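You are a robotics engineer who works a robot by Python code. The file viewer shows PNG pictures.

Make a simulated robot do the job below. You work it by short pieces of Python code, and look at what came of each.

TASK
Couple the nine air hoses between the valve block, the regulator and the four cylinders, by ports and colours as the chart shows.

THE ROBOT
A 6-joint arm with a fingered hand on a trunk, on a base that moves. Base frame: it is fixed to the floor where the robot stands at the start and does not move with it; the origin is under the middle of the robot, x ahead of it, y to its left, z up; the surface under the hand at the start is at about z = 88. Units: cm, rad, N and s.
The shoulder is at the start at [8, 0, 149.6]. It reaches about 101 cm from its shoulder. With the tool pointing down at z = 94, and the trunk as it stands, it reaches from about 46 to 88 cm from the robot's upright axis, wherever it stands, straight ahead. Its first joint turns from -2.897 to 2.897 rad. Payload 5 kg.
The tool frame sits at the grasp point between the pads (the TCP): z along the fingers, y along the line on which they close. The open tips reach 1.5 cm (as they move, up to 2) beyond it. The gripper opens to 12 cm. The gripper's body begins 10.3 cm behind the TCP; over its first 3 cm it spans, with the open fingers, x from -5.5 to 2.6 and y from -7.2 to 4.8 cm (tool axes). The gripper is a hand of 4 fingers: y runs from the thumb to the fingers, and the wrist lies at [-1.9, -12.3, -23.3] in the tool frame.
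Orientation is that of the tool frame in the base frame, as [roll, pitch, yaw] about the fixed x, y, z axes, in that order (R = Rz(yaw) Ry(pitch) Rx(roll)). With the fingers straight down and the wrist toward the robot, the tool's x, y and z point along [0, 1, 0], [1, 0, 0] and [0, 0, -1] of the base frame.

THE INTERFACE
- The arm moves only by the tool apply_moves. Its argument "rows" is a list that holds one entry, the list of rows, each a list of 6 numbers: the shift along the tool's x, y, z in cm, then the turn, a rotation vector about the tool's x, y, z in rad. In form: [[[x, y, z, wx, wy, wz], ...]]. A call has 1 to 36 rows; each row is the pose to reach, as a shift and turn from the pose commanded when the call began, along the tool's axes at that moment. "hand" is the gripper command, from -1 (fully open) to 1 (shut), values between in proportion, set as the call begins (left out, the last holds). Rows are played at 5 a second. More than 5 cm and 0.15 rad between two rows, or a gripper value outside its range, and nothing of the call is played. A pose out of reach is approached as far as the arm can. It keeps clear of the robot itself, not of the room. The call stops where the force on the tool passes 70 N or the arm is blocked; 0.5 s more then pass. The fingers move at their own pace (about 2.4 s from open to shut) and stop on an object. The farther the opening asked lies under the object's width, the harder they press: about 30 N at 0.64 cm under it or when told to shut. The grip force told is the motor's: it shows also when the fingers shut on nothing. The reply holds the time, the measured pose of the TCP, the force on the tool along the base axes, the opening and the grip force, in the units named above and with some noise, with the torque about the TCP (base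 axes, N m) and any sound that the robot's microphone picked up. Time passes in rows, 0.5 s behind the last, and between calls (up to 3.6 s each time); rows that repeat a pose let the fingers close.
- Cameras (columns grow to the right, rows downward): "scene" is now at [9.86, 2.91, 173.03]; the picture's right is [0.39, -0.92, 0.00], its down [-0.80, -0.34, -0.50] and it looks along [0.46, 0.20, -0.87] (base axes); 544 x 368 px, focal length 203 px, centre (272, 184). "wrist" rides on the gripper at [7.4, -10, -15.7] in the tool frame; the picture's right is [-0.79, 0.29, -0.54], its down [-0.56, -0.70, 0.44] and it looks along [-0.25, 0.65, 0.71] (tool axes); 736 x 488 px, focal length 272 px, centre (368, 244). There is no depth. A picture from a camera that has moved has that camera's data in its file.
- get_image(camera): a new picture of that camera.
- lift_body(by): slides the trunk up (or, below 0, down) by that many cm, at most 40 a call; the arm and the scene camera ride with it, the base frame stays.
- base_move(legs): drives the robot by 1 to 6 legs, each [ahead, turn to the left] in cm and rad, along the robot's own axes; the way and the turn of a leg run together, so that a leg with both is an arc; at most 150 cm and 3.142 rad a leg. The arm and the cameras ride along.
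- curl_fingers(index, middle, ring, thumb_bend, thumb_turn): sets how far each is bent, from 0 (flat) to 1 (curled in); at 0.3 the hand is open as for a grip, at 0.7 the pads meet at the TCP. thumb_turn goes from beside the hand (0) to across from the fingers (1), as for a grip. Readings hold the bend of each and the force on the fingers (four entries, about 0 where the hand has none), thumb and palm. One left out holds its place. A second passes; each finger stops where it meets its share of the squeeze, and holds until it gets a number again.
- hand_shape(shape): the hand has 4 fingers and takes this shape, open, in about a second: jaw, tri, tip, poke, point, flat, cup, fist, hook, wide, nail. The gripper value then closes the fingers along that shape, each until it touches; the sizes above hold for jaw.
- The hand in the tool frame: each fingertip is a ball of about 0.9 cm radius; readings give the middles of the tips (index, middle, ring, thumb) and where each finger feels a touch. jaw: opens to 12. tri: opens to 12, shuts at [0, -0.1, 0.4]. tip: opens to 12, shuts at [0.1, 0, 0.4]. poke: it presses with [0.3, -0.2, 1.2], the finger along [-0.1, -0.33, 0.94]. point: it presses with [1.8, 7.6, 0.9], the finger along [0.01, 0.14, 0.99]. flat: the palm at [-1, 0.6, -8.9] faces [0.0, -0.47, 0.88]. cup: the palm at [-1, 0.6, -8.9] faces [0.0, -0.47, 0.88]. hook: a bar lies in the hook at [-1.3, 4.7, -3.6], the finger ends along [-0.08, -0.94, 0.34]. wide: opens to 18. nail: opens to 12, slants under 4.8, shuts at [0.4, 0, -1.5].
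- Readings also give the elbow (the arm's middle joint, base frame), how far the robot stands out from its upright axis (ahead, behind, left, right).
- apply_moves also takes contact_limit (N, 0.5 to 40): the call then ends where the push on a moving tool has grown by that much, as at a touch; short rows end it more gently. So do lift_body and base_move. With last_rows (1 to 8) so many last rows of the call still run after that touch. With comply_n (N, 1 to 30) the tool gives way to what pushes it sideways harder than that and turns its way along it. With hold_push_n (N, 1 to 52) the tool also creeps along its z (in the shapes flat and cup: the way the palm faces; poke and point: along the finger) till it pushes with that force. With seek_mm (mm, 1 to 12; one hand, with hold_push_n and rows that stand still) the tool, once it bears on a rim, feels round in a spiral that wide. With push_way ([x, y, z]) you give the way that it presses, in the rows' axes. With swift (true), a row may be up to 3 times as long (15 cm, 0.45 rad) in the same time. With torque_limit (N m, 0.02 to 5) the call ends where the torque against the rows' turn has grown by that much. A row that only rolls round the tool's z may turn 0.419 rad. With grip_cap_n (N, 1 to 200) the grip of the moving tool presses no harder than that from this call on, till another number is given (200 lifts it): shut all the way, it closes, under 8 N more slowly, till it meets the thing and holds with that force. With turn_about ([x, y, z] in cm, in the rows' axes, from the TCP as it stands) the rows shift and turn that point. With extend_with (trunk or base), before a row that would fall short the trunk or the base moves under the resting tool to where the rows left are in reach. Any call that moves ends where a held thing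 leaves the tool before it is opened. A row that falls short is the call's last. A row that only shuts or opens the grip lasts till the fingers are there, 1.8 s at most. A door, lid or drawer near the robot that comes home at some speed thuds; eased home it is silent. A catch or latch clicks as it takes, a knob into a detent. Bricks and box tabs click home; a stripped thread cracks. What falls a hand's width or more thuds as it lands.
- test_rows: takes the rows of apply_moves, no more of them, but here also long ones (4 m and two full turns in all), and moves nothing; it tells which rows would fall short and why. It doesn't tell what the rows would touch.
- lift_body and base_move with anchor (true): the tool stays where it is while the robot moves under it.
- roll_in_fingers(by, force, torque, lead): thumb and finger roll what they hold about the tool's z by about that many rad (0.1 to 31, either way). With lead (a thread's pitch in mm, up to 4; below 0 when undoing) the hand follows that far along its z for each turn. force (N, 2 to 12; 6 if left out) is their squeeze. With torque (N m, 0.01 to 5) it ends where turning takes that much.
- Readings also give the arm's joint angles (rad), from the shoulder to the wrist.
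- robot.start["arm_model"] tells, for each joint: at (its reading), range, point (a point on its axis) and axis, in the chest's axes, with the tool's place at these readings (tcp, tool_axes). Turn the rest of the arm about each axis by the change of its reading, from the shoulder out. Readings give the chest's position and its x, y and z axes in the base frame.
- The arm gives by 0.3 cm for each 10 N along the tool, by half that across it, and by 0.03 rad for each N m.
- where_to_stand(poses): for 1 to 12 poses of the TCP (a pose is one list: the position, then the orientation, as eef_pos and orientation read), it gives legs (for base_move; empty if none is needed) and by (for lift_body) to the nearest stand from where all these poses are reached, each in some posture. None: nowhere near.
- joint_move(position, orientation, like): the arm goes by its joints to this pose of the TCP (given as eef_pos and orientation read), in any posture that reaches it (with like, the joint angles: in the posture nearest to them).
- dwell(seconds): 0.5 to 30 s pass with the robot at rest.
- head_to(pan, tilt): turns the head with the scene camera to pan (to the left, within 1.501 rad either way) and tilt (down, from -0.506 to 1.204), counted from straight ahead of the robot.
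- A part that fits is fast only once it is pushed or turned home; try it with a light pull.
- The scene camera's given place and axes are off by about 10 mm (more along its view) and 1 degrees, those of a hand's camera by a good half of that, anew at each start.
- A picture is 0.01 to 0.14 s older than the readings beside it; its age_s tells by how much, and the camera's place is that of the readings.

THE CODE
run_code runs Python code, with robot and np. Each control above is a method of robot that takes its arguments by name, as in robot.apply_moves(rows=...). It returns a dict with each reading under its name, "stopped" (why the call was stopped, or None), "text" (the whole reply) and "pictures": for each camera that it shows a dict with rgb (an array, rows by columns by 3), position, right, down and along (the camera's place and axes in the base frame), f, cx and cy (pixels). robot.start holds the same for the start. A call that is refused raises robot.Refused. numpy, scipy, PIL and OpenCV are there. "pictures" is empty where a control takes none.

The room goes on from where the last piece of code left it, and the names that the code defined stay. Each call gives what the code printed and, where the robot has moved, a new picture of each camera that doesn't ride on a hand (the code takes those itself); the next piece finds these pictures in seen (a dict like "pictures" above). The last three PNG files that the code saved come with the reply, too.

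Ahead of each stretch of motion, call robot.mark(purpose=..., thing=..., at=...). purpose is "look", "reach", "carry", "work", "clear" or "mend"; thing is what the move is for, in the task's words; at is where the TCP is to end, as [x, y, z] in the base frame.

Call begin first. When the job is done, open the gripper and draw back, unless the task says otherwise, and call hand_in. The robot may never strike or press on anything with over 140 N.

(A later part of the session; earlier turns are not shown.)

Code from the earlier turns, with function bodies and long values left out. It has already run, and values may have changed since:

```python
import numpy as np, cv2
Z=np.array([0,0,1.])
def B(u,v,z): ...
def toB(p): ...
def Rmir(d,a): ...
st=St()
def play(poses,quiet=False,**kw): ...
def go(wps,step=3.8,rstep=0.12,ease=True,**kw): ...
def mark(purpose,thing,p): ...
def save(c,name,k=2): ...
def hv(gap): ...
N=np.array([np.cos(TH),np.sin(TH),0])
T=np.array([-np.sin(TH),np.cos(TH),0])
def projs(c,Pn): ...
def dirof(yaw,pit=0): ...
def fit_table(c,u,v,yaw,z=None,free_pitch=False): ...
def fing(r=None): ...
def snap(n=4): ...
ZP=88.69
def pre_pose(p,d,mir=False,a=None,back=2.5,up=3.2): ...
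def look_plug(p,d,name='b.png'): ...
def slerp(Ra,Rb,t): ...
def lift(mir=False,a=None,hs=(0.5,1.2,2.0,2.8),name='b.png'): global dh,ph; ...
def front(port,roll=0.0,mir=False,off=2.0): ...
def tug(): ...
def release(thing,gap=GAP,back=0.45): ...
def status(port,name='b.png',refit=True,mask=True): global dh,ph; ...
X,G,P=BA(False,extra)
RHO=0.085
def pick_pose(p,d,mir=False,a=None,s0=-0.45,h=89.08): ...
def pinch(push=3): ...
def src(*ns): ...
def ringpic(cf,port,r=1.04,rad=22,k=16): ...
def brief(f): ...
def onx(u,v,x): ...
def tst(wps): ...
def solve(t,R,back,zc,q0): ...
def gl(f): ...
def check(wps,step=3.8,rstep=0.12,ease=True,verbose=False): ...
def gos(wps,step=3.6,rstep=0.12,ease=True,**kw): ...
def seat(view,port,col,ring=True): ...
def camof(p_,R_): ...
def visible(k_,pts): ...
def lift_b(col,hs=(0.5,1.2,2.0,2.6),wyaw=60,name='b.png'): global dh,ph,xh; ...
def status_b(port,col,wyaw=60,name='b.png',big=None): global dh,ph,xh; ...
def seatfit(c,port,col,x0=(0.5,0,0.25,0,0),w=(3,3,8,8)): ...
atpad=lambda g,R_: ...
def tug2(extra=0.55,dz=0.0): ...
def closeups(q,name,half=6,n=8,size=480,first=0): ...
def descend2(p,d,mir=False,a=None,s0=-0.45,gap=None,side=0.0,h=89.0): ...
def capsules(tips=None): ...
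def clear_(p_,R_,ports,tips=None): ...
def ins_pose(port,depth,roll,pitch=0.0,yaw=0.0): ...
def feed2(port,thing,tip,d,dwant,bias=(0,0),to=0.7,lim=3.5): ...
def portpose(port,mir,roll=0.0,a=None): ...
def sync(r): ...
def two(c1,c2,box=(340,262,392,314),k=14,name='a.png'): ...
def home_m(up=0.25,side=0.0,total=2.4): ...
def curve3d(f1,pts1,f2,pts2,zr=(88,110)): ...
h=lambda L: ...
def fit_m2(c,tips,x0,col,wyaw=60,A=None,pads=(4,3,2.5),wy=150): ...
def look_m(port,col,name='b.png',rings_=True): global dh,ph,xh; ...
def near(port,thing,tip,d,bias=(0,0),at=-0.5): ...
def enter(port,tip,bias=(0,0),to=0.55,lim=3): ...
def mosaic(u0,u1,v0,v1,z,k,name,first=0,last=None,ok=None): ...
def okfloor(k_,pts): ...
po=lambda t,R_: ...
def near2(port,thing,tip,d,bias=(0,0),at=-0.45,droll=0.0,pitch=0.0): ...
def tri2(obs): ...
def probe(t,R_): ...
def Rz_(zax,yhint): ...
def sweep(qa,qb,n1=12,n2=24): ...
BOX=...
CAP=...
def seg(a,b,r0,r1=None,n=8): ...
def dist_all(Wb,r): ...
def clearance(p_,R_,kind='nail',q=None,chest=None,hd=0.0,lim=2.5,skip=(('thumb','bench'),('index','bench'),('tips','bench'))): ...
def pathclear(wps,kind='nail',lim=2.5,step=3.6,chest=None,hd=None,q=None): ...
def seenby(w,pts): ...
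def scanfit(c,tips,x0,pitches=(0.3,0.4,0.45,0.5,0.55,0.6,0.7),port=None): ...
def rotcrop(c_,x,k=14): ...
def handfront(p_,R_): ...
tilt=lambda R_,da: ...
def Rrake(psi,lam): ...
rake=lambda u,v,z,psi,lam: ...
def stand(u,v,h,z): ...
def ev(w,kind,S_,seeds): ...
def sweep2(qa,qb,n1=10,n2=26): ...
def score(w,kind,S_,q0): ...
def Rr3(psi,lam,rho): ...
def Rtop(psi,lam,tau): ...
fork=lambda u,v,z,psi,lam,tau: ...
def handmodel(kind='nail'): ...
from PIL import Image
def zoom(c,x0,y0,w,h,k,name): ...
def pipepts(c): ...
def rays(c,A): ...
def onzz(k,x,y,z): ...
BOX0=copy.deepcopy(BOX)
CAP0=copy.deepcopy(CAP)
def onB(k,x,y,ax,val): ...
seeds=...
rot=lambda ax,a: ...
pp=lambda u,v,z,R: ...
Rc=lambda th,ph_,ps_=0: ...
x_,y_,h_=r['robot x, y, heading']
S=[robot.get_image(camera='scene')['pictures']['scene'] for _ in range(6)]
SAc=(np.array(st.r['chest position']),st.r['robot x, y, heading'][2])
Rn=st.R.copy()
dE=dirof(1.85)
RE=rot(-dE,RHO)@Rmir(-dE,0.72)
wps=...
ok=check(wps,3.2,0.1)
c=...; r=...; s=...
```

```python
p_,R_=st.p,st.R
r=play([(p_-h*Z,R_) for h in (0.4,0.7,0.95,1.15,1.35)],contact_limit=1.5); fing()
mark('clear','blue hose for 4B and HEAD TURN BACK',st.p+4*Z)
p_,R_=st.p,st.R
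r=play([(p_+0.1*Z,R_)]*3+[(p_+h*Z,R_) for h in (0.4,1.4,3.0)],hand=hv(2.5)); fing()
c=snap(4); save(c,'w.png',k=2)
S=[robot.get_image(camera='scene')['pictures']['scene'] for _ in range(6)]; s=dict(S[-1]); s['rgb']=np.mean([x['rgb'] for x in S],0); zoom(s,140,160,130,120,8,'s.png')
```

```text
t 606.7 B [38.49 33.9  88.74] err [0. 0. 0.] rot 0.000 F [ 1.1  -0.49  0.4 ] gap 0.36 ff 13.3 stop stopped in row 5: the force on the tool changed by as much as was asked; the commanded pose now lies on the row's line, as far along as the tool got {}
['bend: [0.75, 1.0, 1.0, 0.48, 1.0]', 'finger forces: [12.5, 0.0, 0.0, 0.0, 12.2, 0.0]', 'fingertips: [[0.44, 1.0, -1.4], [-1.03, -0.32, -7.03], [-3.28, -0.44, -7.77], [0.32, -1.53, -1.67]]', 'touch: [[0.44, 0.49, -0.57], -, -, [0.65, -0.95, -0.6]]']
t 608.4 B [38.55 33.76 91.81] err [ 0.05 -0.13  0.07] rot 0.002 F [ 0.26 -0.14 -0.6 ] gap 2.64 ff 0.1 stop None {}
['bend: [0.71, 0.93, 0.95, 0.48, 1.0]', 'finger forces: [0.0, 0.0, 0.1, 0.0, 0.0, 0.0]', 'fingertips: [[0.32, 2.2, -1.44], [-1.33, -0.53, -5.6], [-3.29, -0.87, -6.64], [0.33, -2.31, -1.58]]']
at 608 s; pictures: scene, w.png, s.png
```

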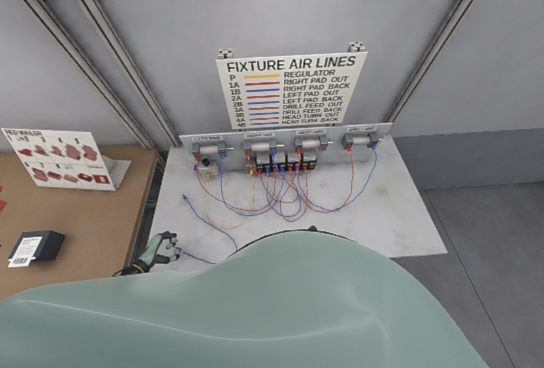

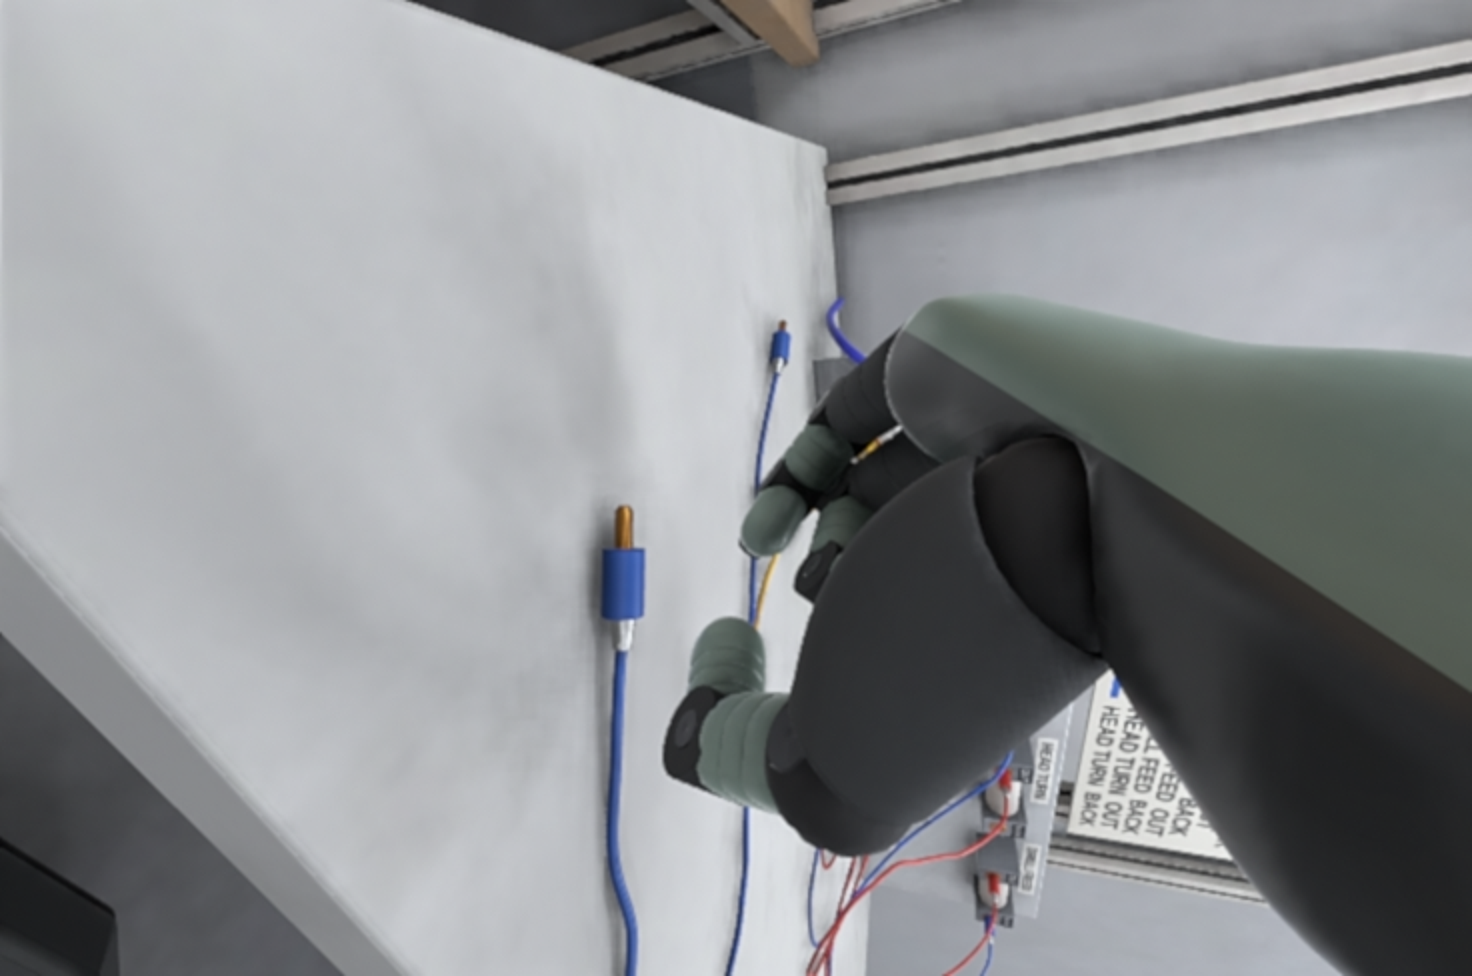

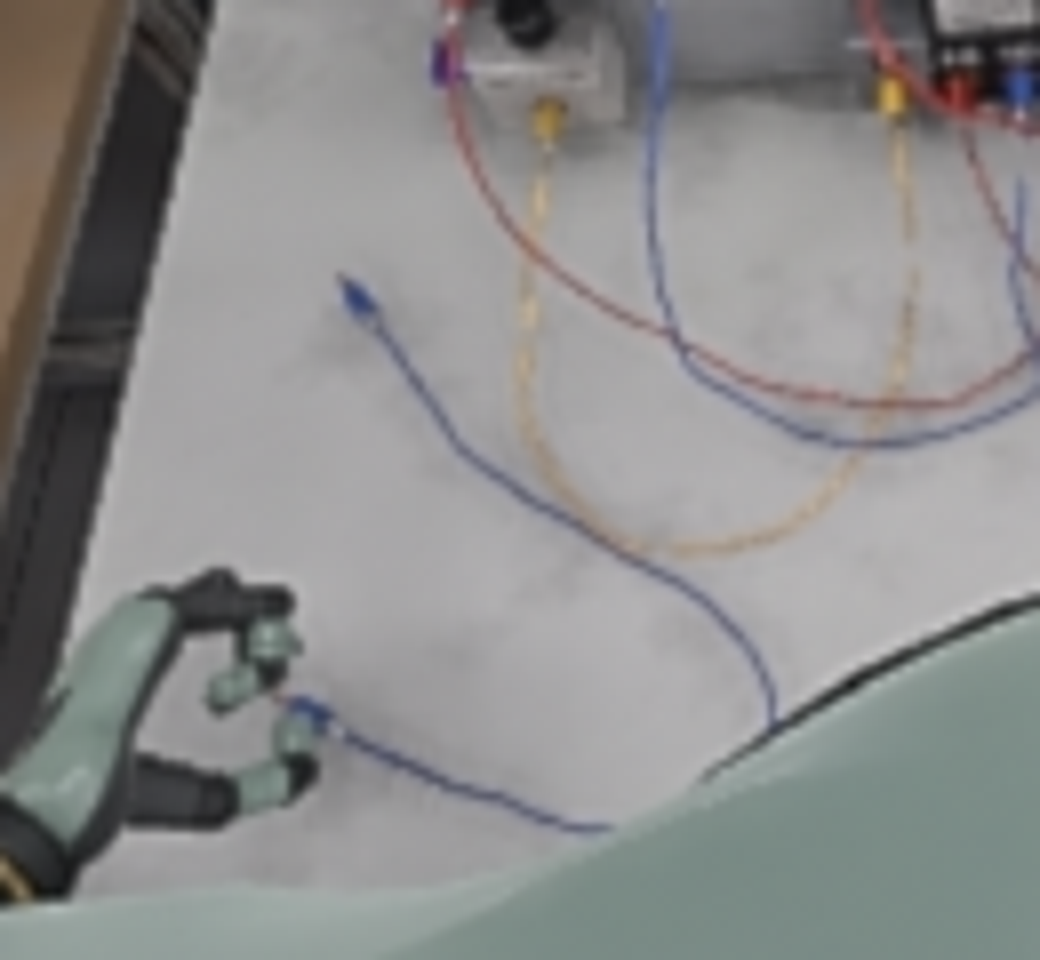

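```python
oE=fit_table(c,38,35,1.15); print(oE[2:]); print('tail scene',onB(s,140+357/8,160+298/8,2,ZP),onB(s,140+460/8,160+445/8,2,88.3), 'E scene',onB(s,140+310/8,160+712/8,2,ZP))
oT=fit_table(c,61,35,0.6); print(oT[2:])
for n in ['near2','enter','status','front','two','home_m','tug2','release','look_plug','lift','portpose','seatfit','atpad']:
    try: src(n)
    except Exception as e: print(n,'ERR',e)
```

```text
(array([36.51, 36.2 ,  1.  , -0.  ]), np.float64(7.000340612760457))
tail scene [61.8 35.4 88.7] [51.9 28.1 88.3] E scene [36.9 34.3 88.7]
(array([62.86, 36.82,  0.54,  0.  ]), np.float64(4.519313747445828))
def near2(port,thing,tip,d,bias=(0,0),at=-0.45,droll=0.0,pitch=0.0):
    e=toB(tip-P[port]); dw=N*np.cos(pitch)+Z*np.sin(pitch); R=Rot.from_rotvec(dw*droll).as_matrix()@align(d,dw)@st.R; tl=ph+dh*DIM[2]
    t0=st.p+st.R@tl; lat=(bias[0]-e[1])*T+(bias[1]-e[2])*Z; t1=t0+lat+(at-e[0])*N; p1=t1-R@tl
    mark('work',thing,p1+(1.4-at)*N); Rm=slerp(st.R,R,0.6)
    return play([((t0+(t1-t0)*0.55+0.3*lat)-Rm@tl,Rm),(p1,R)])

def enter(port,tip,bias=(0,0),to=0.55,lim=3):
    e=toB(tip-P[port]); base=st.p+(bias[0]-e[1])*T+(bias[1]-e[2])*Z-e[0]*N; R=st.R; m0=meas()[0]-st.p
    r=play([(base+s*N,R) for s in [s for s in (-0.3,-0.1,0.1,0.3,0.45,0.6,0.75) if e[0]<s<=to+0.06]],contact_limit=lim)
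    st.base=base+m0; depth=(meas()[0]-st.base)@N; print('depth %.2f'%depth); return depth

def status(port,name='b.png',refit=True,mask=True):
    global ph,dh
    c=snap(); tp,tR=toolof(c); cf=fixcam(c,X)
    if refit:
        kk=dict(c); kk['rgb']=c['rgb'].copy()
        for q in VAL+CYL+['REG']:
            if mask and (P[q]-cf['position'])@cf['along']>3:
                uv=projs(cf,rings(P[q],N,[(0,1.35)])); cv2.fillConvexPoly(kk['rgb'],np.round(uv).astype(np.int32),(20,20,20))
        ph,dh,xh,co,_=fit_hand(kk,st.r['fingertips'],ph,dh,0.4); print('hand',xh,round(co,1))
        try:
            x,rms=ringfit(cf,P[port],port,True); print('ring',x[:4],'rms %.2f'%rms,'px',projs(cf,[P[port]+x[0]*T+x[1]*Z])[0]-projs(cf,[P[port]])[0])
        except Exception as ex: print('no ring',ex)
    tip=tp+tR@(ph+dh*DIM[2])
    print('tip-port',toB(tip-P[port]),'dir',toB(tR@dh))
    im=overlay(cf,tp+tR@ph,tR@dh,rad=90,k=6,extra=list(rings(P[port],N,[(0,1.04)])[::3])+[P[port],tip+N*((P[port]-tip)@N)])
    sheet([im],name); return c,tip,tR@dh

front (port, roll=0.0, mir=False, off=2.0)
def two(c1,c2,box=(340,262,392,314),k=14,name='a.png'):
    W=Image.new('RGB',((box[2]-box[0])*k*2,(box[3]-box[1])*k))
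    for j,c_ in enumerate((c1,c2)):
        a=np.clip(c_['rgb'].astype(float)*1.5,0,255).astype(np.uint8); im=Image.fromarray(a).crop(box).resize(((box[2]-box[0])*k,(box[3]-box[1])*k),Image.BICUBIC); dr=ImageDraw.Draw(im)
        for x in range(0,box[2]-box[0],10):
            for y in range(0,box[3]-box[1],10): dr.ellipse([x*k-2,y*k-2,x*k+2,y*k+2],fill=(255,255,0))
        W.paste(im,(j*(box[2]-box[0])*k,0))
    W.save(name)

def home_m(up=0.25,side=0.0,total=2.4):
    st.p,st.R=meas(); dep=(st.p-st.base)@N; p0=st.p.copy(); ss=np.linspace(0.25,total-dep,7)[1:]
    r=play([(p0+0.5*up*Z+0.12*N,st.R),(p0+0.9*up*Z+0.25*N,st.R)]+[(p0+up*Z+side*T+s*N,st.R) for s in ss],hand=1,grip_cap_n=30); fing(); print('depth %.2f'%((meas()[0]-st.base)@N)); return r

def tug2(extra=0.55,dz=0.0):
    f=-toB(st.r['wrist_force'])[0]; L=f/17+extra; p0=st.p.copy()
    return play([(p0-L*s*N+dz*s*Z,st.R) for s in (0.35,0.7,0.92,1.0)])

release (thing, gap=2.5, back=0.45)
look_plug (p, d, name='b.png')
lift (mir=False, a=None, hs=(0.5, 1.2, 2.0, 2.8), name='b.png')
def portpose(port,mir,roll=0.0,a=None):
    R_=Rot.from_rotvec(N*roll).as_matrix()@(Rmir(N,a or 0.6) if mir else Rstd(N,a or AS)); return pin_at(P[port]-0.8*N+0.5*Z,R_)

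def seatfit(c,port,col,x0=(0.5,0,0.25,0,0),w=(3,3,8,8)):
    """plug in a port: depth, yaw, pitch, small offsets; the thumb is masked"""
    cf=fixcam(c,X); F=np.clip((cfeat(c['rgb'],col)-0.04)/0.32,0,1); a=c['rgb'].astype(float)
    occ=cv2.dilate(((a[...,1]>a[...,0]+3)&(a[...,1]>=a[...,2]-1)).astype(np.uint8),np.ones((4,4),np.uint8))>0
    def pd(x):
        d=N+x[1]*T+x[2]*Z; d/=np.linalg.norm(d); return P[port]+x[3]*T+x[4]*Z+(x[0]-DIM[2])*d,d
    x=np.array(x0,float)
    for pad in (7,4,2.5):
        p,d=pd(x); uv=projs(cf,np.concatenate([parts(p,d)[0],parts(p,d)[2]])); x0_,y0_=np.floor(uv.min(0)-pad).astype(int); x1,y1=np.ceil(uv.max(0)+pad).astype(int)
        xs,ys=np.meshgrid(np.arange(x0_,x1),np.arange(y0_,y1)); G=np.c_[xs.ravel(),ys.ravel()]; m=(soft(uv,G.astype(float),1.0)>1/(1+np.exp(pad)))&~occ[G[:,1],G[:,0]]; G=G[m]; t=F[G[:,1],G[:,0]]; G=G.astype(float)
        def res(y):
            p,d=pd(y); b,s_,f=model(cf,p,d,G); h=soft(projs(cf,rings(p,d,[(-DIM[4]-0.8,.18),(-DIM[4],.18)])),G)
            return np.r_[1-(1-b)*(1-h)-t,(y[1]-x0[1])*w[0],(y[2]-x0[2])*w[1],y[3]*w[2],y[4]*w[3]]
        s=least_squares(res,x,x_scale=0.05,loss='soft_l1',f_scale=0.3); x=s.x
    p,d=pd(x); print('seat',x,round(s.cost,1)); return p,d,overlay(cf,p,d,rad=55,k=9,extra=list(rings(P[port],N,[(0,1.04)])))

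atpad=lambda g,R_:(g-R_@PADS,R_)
at 608 s; pictures: none, as the robot has not moved
```

```python
import os,glob,dis
print(sorted(os.listdir('.'))[:60])
for f in (lift,release,look_plug,front,pre_pose):
    print(f.__name__, brief(f))
```

```text
['.link', '.mark', '.new', '.shown', 'a.png', 'b.png', 'c.png', 'lib.py', 'lib2.py', 'lib3.py', 'lib4.py', 'now.json', 'pics', 'printed.txt', 's.png', 's_scene.png', 's_wrist.png', 'w.png']
lift play + NULL hs GET_ITER: h SWAP: list SWAP: GET_ITER: FOR_ITER:to L2 =>h st .p h Z * + st .R tup LIST_APPEND: JUMP_BACKWARD:to L1 END_FOR: SWAP: =>h 1 14 ('hand', 'grip_cap_n') CALL_KW: =>r fing + NULL call a POP_JUMP_IF_NOT_NONE:to L4 mir TO_BOOL: POP_JUMP_IF_FALSE:to L3 AMIR JUMP_FORWARD:to L5 AS JUMP_FORWARD:to L5 a =>a np .array + NULL|self mir TO_BOOL: POP_JUMP_IF_FALSE:to L6 -1 JUMP_FORWARD:to L7 1 np .cos + NULL|self a call * 0 np .sin + NULL|self a call list call =>d0 st .R .T Z UNARY_NEGATIVE: @ =>dn snap + NULL call =>c fit_hand + NULL c, r 'fingertips' BINARY_SUBSCR: PC 0.45 d0 * + 0.35 dn * + d0 0.4 call UNPACK_SEQUENCE: =>ph =>dh STORE_FAST_STORE_FAST:xh, co =>k print + NULL 'hand' xh round + NULL co 1 call 's0 %.2f' PC ph - dh @ % call sheet + NULL overlay + NULL k ph dh 55 8 ('rad', 'k') CALL_KW: list name call c RETURN_VALUE: SWAP: SWAP: =>h RERAISE:
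release st .p back N * + =>p mark + NULL 'clear' thing meas + NULL call 0 BINARY_SUBSCR: 2 N * - 3 Z * + call play + NULL p st .R tup list 4 * hv + NULL gap call True ('hand', 'quiet') CALL_KW: =>r print + NULL 'gap' r 'finger_gap' BINARY_SUBSCR: call meas + NULL call UNPACK_SEQUENCE: st =>.p st =>.R r RETURN_VALUE:
look_plug wc + NULL call =>c toB + NULL p call =>b toB + NULL d call =>dB fit_table + NULL c, b 0 BINARY_SUBSCR: b 1 BINARY_SUBSCR: np .arctan2 + NULL|self dB 1 BINARY_SUBSCR: dB 0 BINARY_SUBSCR: call call UNPACK_SEQUENCE: STORE_FAST_STORE_FAST:p2, d2 STORE_FAST_STORE_FAST:xx, co print + NULL 'plug' xx 'cost %.1f' co % 'moved' toB + NULL p2, p - call call sheet + NULL overlay + NULL c, p2 d2 60 7 ('rad', 'k') CALL_KW: list name call c, p2 d2 tup RETURN_VALUE:
front Rins + NULL dh roll, mir ('mir',) CALL_KW: =>R at_plug + NULL P port BINARY_SUBSCR: N DIM 2 BINARY_SUBSCR: off + * - R call RETURN_VALUE:
pre_pose pick_pose + NULL p, d mir, a call UNPACK_SEQUENCE: STORE_FAST_STORE_FAST:t, R t, back d * - up Z * + R tup RETURN_VALUE:
at 608 s; pictures: none, as the robot has not moved
```

```python
p=B(62.3,36.0,ZP); d=dirof(0.57); pre=pre_pose(p,d)
Rn=st.R.copy()
wps=[pp(41,35,98.5,slerp(Rn,pre[1],0.15)),pp(51,34,102,slerp(Rn,pre[1],0.62)),(pre[0]+8*Z,pre[1])]
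pathclear(wps,'nail',lim=5); print(ev(pick_pose(p,d),'nail',(np.array([5.4,-0.37,147]),0.026),seeds)[1:])
if check(wps):
    mark('reach','blue hose plug for 4B',pick_pose(p,d)[0])
    r=go(wps,step=3.6,hand=hv(2.5))
    r=robot.lift_body(by=-8); sync(r)
    c,p,d=look_plug(p,d); save(c,'w.png',k=2)
```

```text
[(4.3, ('index', 'LPohose'), 15), (4.7, ('index', 'LPohose2'), 15), (4.8, ('others', 'LPohose'), 15), (4.8, ('others', 'LPohose2'), 15)] 16
('q [-1.42  0.49  1.02 -0.81 -1.37  2.24] e 0.00 elbow [ 25.  12. 113.] wrist [ 44.4  39.  106.7]', [(0.3, 'others', 'bench')])
rows 16 qmin [-1.85  0.32  1.13 -0.97 -1.75  0.91] qmax [-1.44  0.4   1.43 -0.79 -1.49  2.15] err 0.0 elbow zmin 118 umax 23
t 612.1 B [60.31 34.56 98.92] err [0.03 0.03 0.16] rot 0.004 F [0.62 0.92 0.  ] gap 2.64 ff 0.0 stop None {}
None [5.4, -0.37, 0.026] chest z 147.33 [60.32 34.68 90.97]
plug [62.65 36.23  0.64 -0.  ] cost 3.9 moved [0.35 0.23 0.  ]
at 614 s; pictures: scene, b.png, w.png
```

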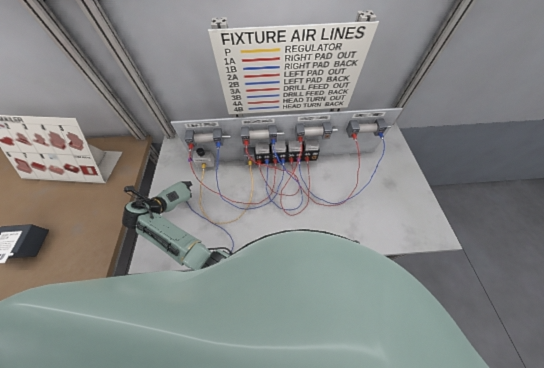

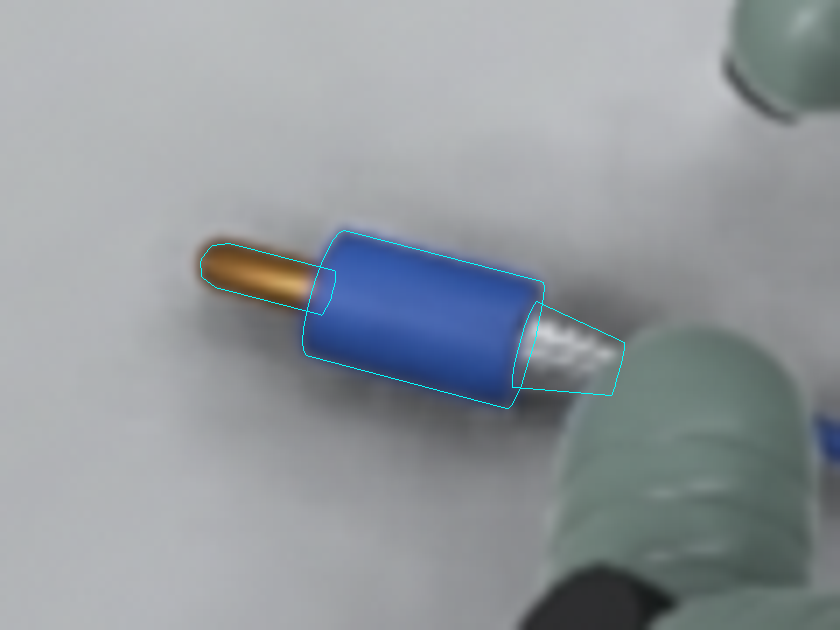

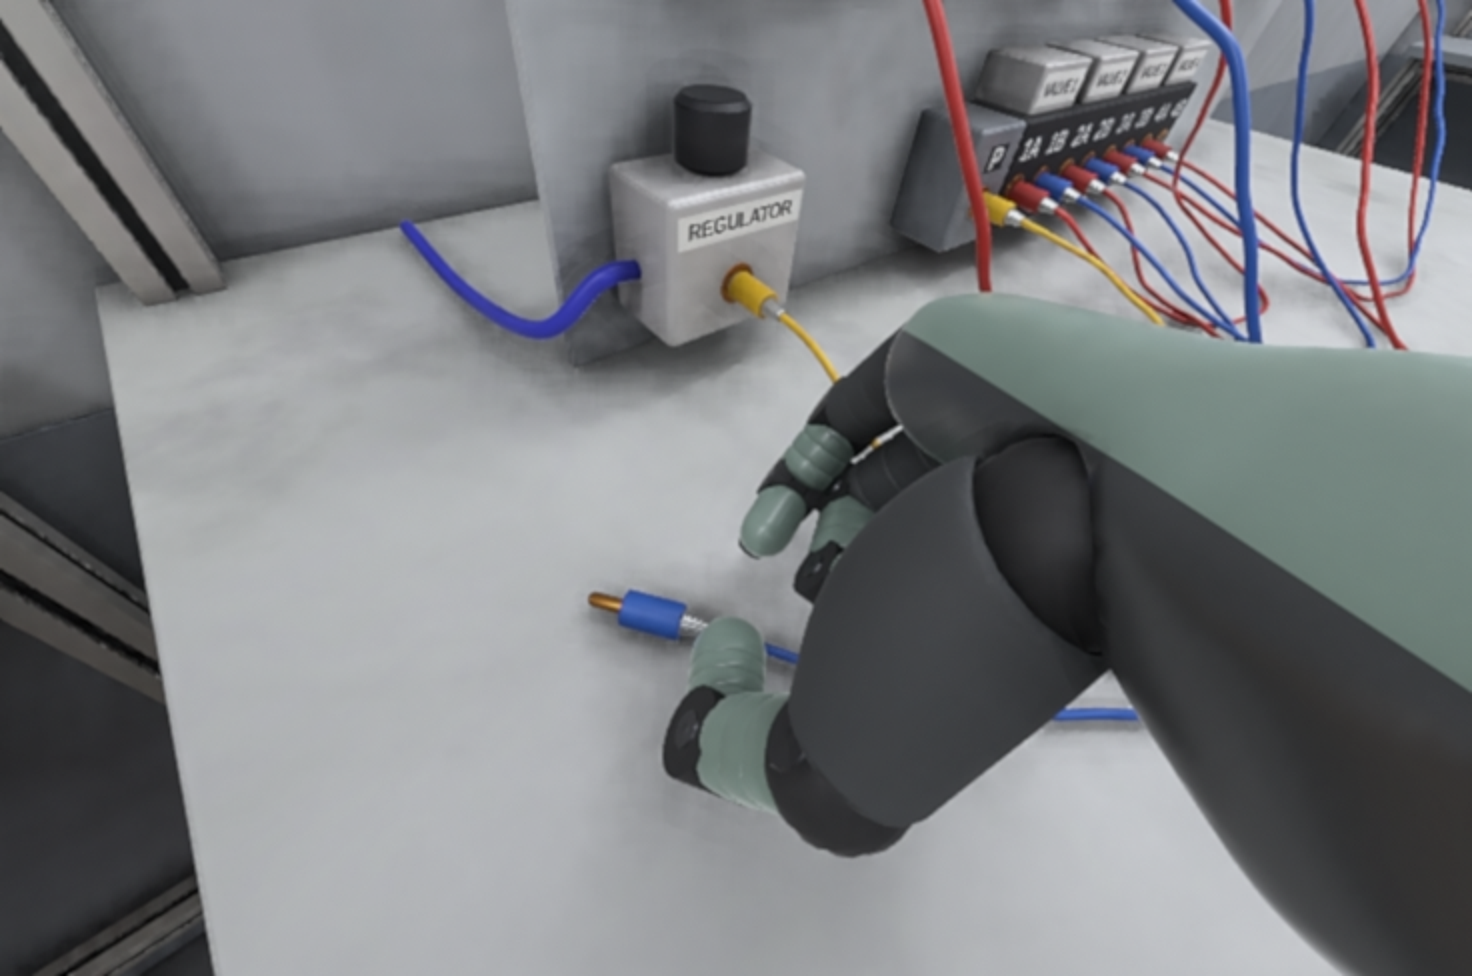

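```python
print('REG px',projs(c,[P['REG'],P['P'],P['1A']])*2)
r=descend2(p,d,False,None,s0=-0.5,h=88.95)
r=pinch(3); print(r['finger_gap'])
c=snap(4); zoom(c,320,230,120,110,7,'a.png')
```

```text
REG px [[ 735.67  282.58]
 [ 976.9   201.76]
 [1011.38  190.06]]
t 615.1 B [62.62 36.13 87.45] err [-0.08  0.05  0.02] rot 0.001 F [-1.83 -1.05  1.9 ] gap 2.66 ff 0.0 stop None {}
['bend: [0.71, 0.93, 0.95, 0.48, 1.0]', 'finger forces: [0.1, 0.0, 0.0, 0.0, 2.6, 0.0]', 'fingertips: [[0.32, 2.2, -1.44], [-1.33, -0.53, -5.6], [-3.29, -0.87, -6.64], [0.34, -2.32, -1.62]]', 'touch: [-, -, -, [-0.29, -2.44, -0.7]]']
pinch vs plug: along -0.53 left 0.09 z 88.97
t 617.2 B [62.58 36.03 87.53] err [0. 0. 0.] rot 0.000 F [-0.81 -0.02  2.8 ] gap 0.75 ff 5.1 stop None {}
['bend: [0.75, 0.99, 1.0, 0.48, 1.0]', 'finger forces: [4.5, 0.1, 0.1, 0.0, 6.1, 0.1]', 'fingertips: [[0.57, 1.08, -1.45], [-1.11, -0.46, -6.66], [-3.26, -0.74, -7.53], [0.32, -1.66, -1.74]]', 'touch: [[0.45, 0.45, -1.27], -, -, [0.08, -1.12, -1.29]]']
tips z [89.07, 89.19]
0.75
at 617 s; pictures: scene, a.png
```

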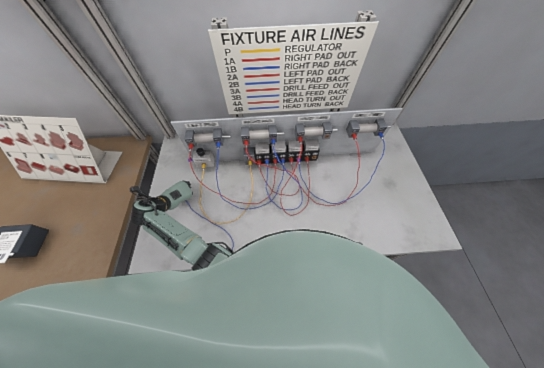

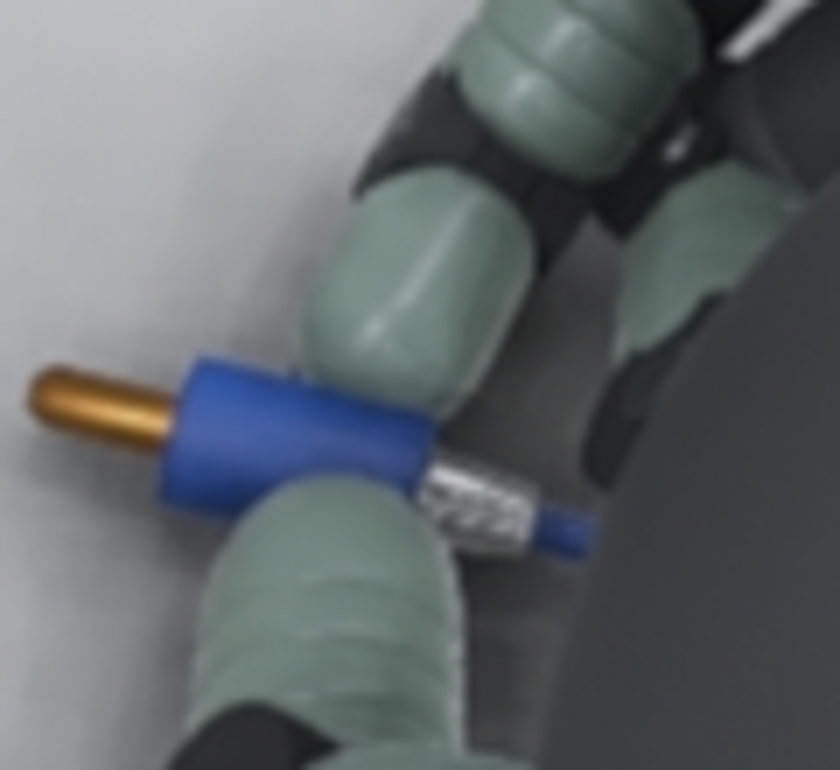

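```python
mark('carry','blue hose plug for 4B',P['4B'])
c=lift()
print({k:toB(v).round(1) for k,v in P.items()})
for nm,port in (('HTo','HTo'),('RPb','RPb'),('RPo','RPo'),('DFo','DFo')):
    b=toB(P[port]); CAP[nm+'plug']=((b[0],b[1],b[2]),(b[0]-3.3,b[1],b[2]),0.7); CAP[nm+'hose']=((b[0]-3.3,b[1],b[2]),(b[0]-10,b[1],b[2]-3),0.3); CAP[nm+'hose2']=((b[0]-10,b[1],b[2]-3),(b[0]-16,b[1],b[2]-14),0.3)
for port in ('4A','3B','3A'):
    b=toB(P[port]); CAP[port+'plug']=((b[0],b[1],b[2]),(b[0]-3.3,b[1],b[2]),0.7); CAP[port+'hose']=((b[0]-3.3,b[1],b[2]),(b[0]-12,b[1],b[2]-3.5),0.25)
SAc=(np.array(st.r['chest position']),st.r['robot x, y, heading'][2])
for roll in (0.1,0.25,0.38,0.5,0.62):
    w=front('4B',roll,False,-1.4); print(roll,ev(w,'nail',SAc,seeds)[1],clearance(*w,'nail',lim=2.5))
```

```text
t 618.4 B [62.61 36.14 90.02] err [ 0.03  0.11 -0.31] rot 0.001 F [-0.67  0.02  0.7 ] gap 0.69 ff 6.3 stop None {}
['bend: [0.75, 1.0, 1.0, 0.48, 1.0]', 'finger forces: [5.4, 0.0, 0.0, 0.0, 5.7, 0.1]', 'fingertips: [[0.45, 1.15, -1.46], [-1.13, -0.18, -6.92], [-3.35, -0.46, -7.65], [0.29, -1.57, -1.65]]', 'touch: [[0.37, 0.49, -1.32], -, -, [0.28, -0.88, -1.5]]']
hand [ 0.71 -0.16 -0.81  0.54 -0.08] 11.5 s0 -0.66
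{'1A': array([72.9, -1.8, 93.5]), '1B': array([72.9, -5.4, 93.5]), '2A': array([72.9, -9.3, 93.5]), '2B': array([ 72.9, -12.9,  93.5]), '3A': array([ 72.9, -16.8,  93.5]), '3B': array([ 72.8, -20.4,  93.5]), '4A': array([ 72.8, -24.3,  93.5]), '4B': array([ 72.8, -27.9,  93.5]), 'DFo': array([ 72.8, -42.3, 107.3]), 'HTb': array([ 72.8, -31. , 107.3]), 'HTo': array([ 72.8, -19.8, 107.3]), 'LPb': array([ 73. ,  14. , 107.3]), 'LPo': array([ 73. ,  25.2, 107.3]), 'P': array([72.9,  2.6, 93.5]), 'REG': array([73. , 24.1, 93.5]), 'RPb': array([ 72.9,  -8.5, 107.3]), 'RPo': array([ 72.9,   2.7, 107.3]), 'r1j': array([70.7, 33.5, 88.8]), 'r1t': array([70.6, 37.6, 88.9]), 'r3j': array([61.5, -2.2, 88.9]), 'r3t': array([61.6,  2.2, 88.8]), 'r4j': array([55.1,  0. , 88.9]), 'r4t': array([55.2,  4.4, 88.8]), 'DFb': array([ 72.7, -53.5, 107.3])}
0.1 q [-0.26  0.26  1.54 -0.52 -1.27  1.67] e 0.00 elbow [ 26.  -9. 109.] wrist [ 58.8 -16.6 112.6] [(-1.3, 'neck', 'HTohose'), (-1.3, 'neck', 'HTohose2'), (-0.6, 'thumb', '4Aplug'), (0.5, 'thumb', '4Ahose'), (0.7, 'thumb', 'valves'), (1.0, 'index', 'valves'), (1.4, 'thumb', '3Bplug'), (1.8, 'body', 'HTohose2'), (2.0, 'cam', 'HT'), (2.1, 'thumb', '3Bhose'), (2.5, 'body', 'HTohose')]
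0.25 q [-0.2   0.28  1.55 -0.35 -1.32  1.62] e 0.00 elbow [ 26. -10. 109.] wrist [ 58.8 -19.5 114.1] [(-0.1, 'thumb', '4Aplug'), (0.6, 'neck', 'HTohose'), (0.7, 'neck', 'HTohose2'), (0.7, 'thumb', 'valves'), (0.9, 'thumb', '4Ahose'), (1.0, 'index', 'valves'), (2.1, 'thumb', '3Bplug')]
0.38 q [-0.15  0.3   1.54 -0.21 -1.37  1.58] e 0.00 elbow [ 27. -11. 110.] wrist [ 58.8 -22.3 115. ] [(0.4, 'thumb', '4Aplug'), (0.7, 'thumb', 'valves'), (1.0, 'index', 'valves'), (1.3, 'thumb', '4Ahose'), (2.3, 'neck', 'HTohose'), (2.4, 'neck', 'HTohose2')]
0.5 q [-0.1   0.33  1.52 -0.08 -1.41  1.56] e 0.00 elbow [ 27. -13. 110.] wrist [ 58.8 -24.9 115.5] [(0.7, 'thumb', '4Aplug'), (0.7, 'thumb', 'valves'), (1.0, 'index', 'valves'), (1.6, 'thumb', '4Ahose')]
0.62 q [-0.05  0.35  1.49  0.04 -1.45  1.54] e 0.00 elbow [ 28. -14. 110.] wrist [ 58.8 -27.6 115.7] [(0.7, 'thumb', 'valves'), (1.0, 'index', 'valves'), (1.0, 'thumb', '4Aplug'), (1.9, 'thumb', '4Ahose')]
at 618 s; pictures: scene, b.png
```

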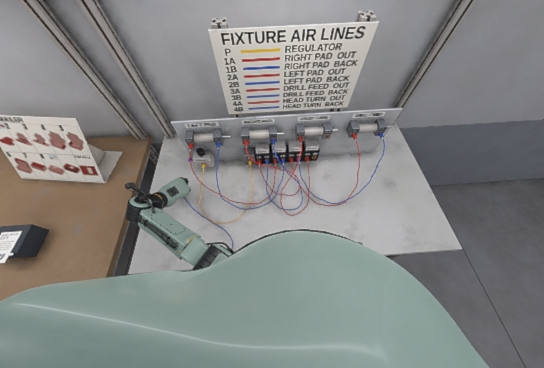

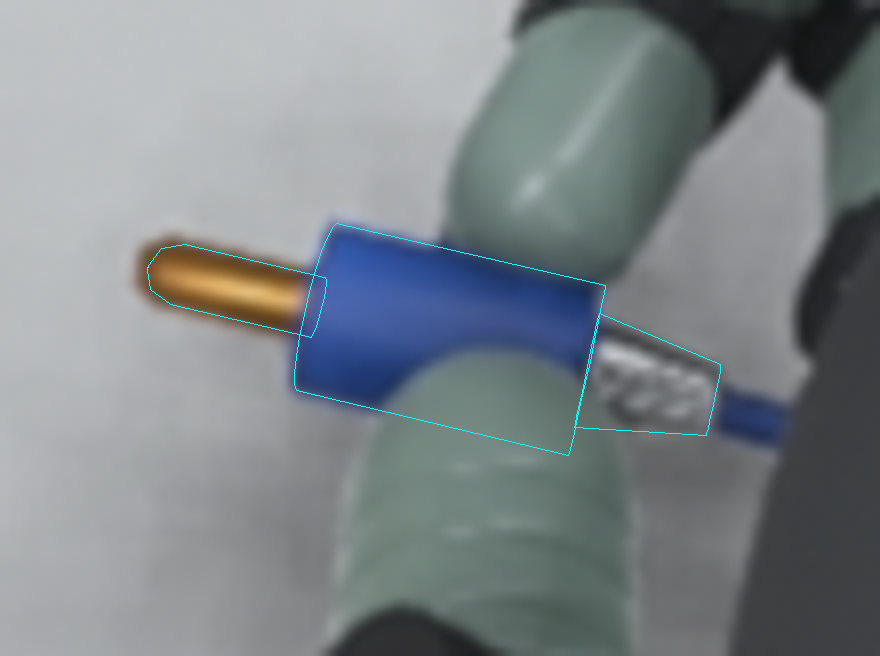

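```python
ROLL=0.5
tF,RF=front('4B',ROLL,False,1.5); Rn=st.R.copy()
Rm1=rot(Z,-0.25)@front('4B',0.2,False,1.5)[1]
wps=[pp(60,34.5,97,Rn),pp(54.5,26,104,slerp(Rn,Rm1,0.45)),pp(52.5,8,107,slerp(Rn,Rm1,0.85)),pp(53,-13,105,slerp(Rm1,RF,0.4)),pp(57.5,-26.5,99.5,slerp(Rm1,RF,0.85)),(tF-3.5*N+1.0*Z,RF),(tF,RF)]
pathclear(wps,'nail',lim=4)
if check(wps):
    mark('carry','blue hose plug for 4B',tF)
    r=go(wps,step=3.4); fing()
    c,tip,dd=status('4B'); save(c,'w.png',k=2)
```

```text
[(1.1, ('thumb', '4Aplug'), 25), (1.4, ('thumb', '4Ahose'), 25), (2.7, ('thumb', 'HTohose2'), 21), (2.8, ('index', 'LPohose'), 3), (2.8, ('index', 'LPohose2'), 3), (3.5, ('thumb', '3Bplug'), 25), (3.6, ('thumb', 'valves'), 25), (3.8, ('body', 'HTohose2'), 23)] 26
rows 25 qmin [-1.46 -0.05  1.22 -0.86 -2.01  1.49] qmax [-0.03  0.43  2.33 -0.06 -1.42  2.21] err 3.4 elbow zmin 106 umax 25
would fall short: row 7, 8, 9, 10, 11, 12, 13, 14, 15 (row 7: joint 5 at its end (1 is at the shoulder); short by 0.9 cm and 0.035 rad; another posture of the arm reaches the last pose; with extend_with the robot looks for a place from which the rows are in reach)
at 618 s; pictures: scene
```

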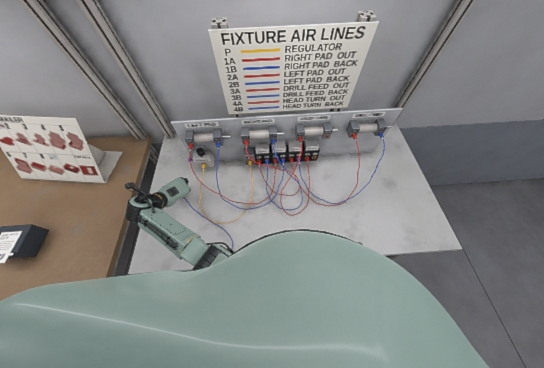

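```python
def Rcar(yaw,roll,up): 
    return rot(Z,yaw)@rot(T,-up)@front('4B',roll,False,1.5)[1]
wps=[pp(59.5,35.5,97,Rcar(0.58,0.0,0.08)),pp(53.5,26,104,Rcar(0.35,0.08,0.3)),pp(52.5,8,107,Rcar(0.02,0.2,0.42)),pp(53,-13,105,Rcar(-0.15,0.33,0.35)),pp(57.5,-26.5,99.5,Rcar(-0.08,0.47,0.14)),(tF-3.5*N+1.0*Z,RF),(tF,RF)]
pathclear(wps,'nail',lim=4)
if check(wps):
    mark('carry','blue hose plug for 4B',tF)
    r=go(wps,step=3.4); fing()
    c,tip,dd=status('4B'); save(c,'w.png',k=2)
```

```text
[(1.1, ('thumb', '4Aplug'), 25), (1.4, ('thumb', '4Ahose'), 25), (2.6, ('thumb', 'HTohose2'), 22), (3.5, ('thumb', '3Bplug'), 25), (3.6, ('thumb', 'valves'), 25), (3.8, ('body', 'HTohose2'), 23), (3.9, ('index', 'valves'), 25), (4.0, ('others', 'bench'), 25)] 26
rows 25 qmin [-1.53 -0.28  1.2  -0.99 -1.8   1.5 ] qmax [-0.02  0.43  2.36 -0.05 -1.42  2.44] err 0.0 elbow zmin 106 umax 25
t 624.5 B [ 68.94 -27.67  92.28] err [ 0.32 -0.12 -0.25] rot 0.005 F [ 0.05 -1.17 -0.3 ] gap 0.52 ff 6.8 stop None {}
['bend: [0.75, 1.0, 1.0, 0.48, 1.0]', 'finger forces: [8.9, 0.1, 0.1, 0.1, 8.6, 0.1]', 'fingertips: [[0.62, 0.98, -1.33], [-1.13, -0.18, -6.92], [-3.34, -0.54, -7.81], [0.35, -1.55, -1.67]]', 'touch: [[0.51, 0.3, -1.22], -, -, [0.43, -0.8, -1.2]]']
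hand [ 0.76 -0.23 -0.8   0.5  -0.03] 11.2
ring [-0.04  0.08  0.51  1.1 ] rms 0.10 px [-0.21 -0.7 ]
tip-port [-1.23 -0.1  -0.25] dir [ 1.   -0.06  0.02]
at 625 s; pictures: scene, b.png, w.png
```

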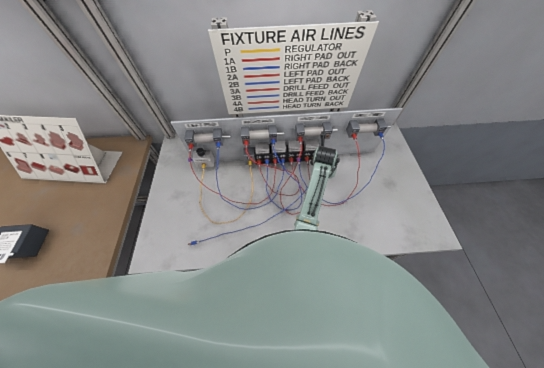

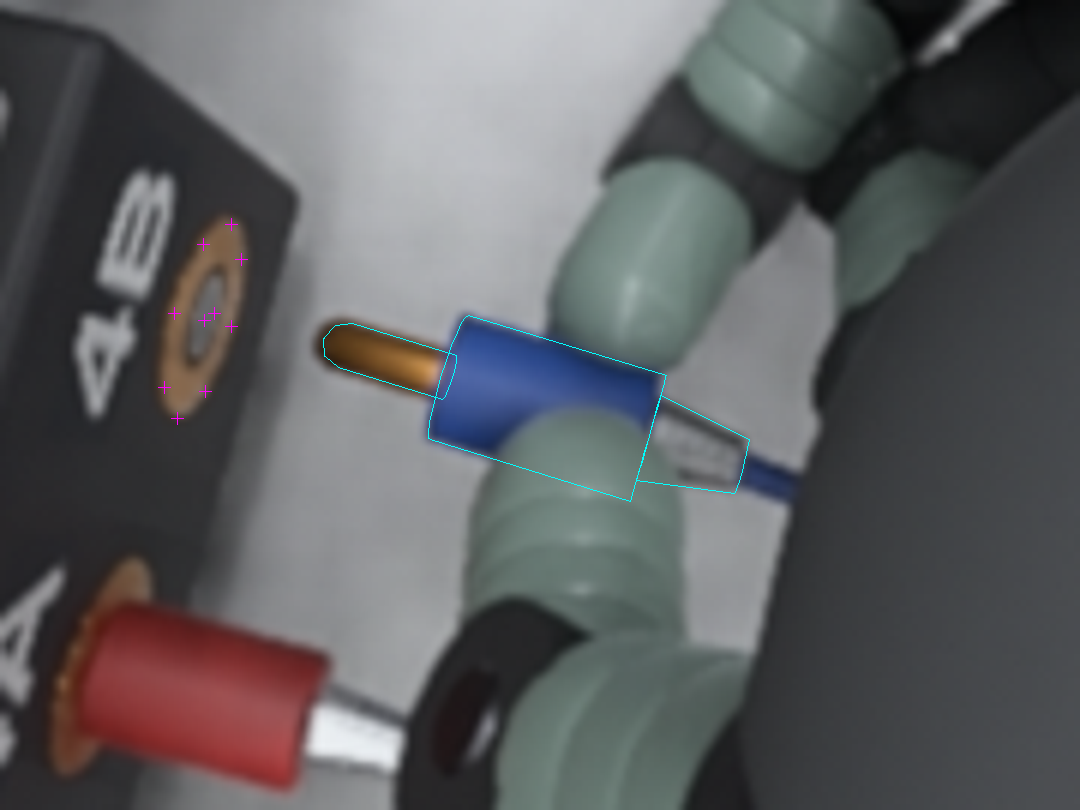

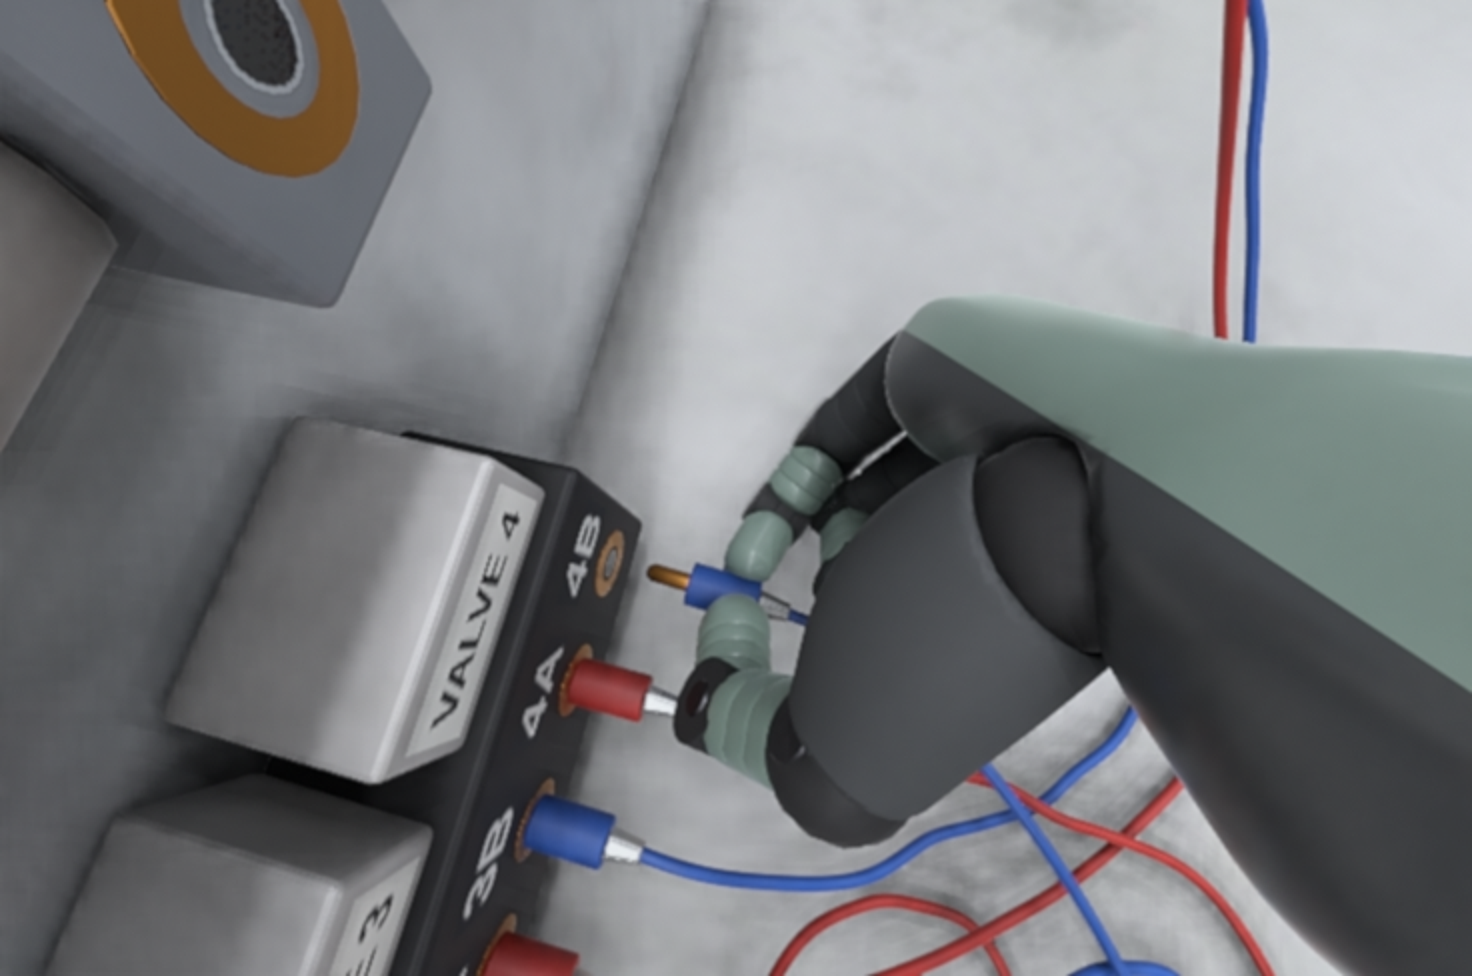

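```python
bias=(-0.03,0.08)
r=near2('4B','blue hose plug into 4B',tip,dd,bias)
cA,tip,dd=status('4B')
```

```text
t 625.4 B [ 69.54 -27.58  92.49] err [ 0.18  0.07 -0.43] rot 0.007 F [-0.18 -0.13 -0.1 ] gap 0.53 ff 6.1 stop None {}
hand [ 0.72 -0.21 -0.74  0.51 -0.04] 12.2
ring [0.01 0.07 0.49 1.12] rms 0.11 px [-0.29  0.06]
tip-port [-0.6   0.12 -0.1 ] dir [ 1.    0.01 -0.  ]
at 625 s; pictures: scene, b.png
```

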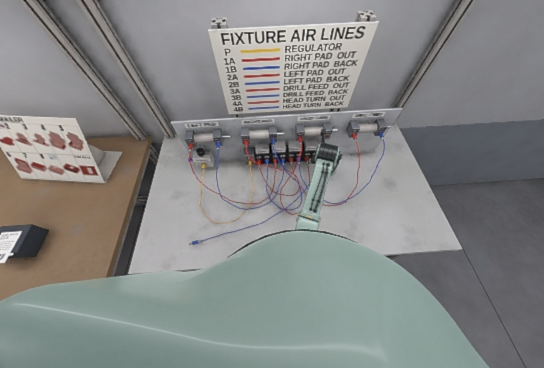

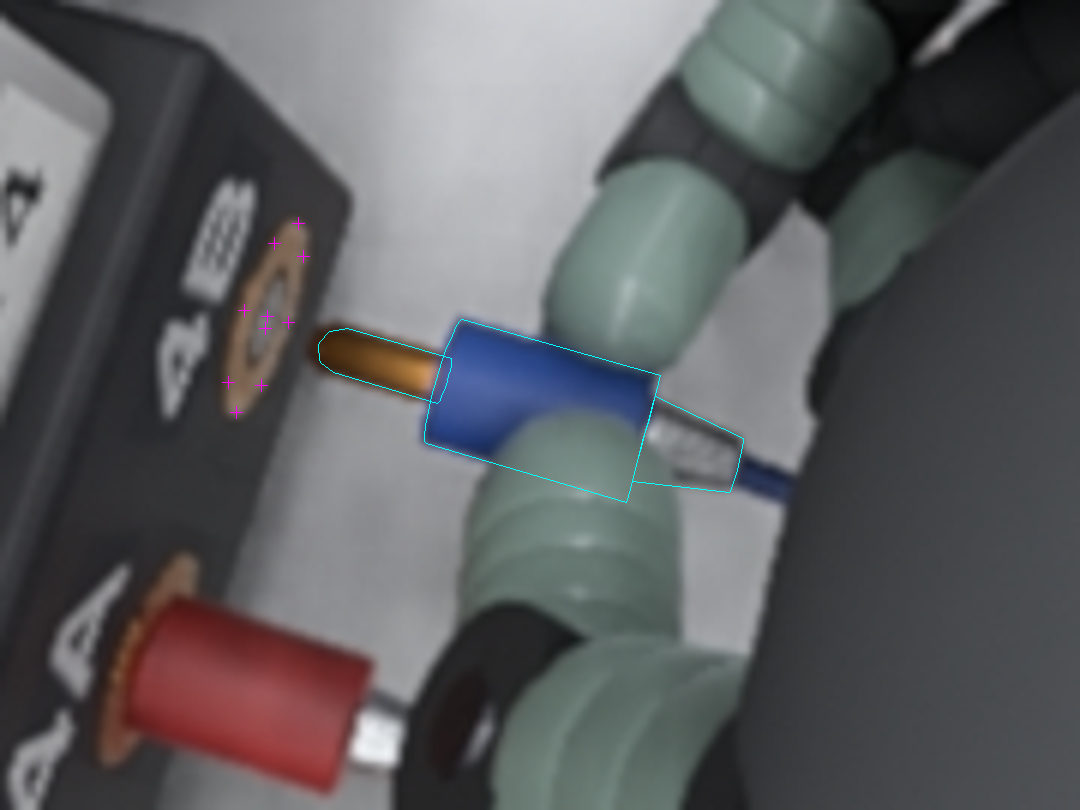

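```python
bias=(-0.01,0.1)
dep=enter('4B',tip,bias,to=0.45,lim=3.5); fing()
c,tip2,dd2=status('4B',refit=False); two(cA,c,box=(305,268,365,312),k=11)
```

```text
t 627.0 B [ 70.32 -27.78  92.76] err [0. 0. 0.] rot 0.000 F [-0.33 -0.39 -0.4 ] gap 0.49 ff 10.8 stop stopped in row 5: the force on the tool changed by as much as was asked; the commanded pose now lies on the row's line, as far along as the tool got {}
depth 0.17
['bend: [0.75, 1.0, 1.0, 0.48, 1.0]', 'finger forces: [9.3, 0.0, 0.0, 0.1, 8.4, 0.0]', 'fingertips: [[0.56, 1.06, -1.39], [-1.13, -0.18, -6.92], [-3.34, -0.54, -7.81], [0.34, -1.58, -1.7]]', 'touch: [[0.42, 0.48, -1.08], -, -, [0.31, -0.84, -1.2]]']
tip-port [ 0.16 -0.1   0.1 ] dir [ 1.    0.01 -0.  ]
at 627 s; pictures: scene, b.png, a.png
```

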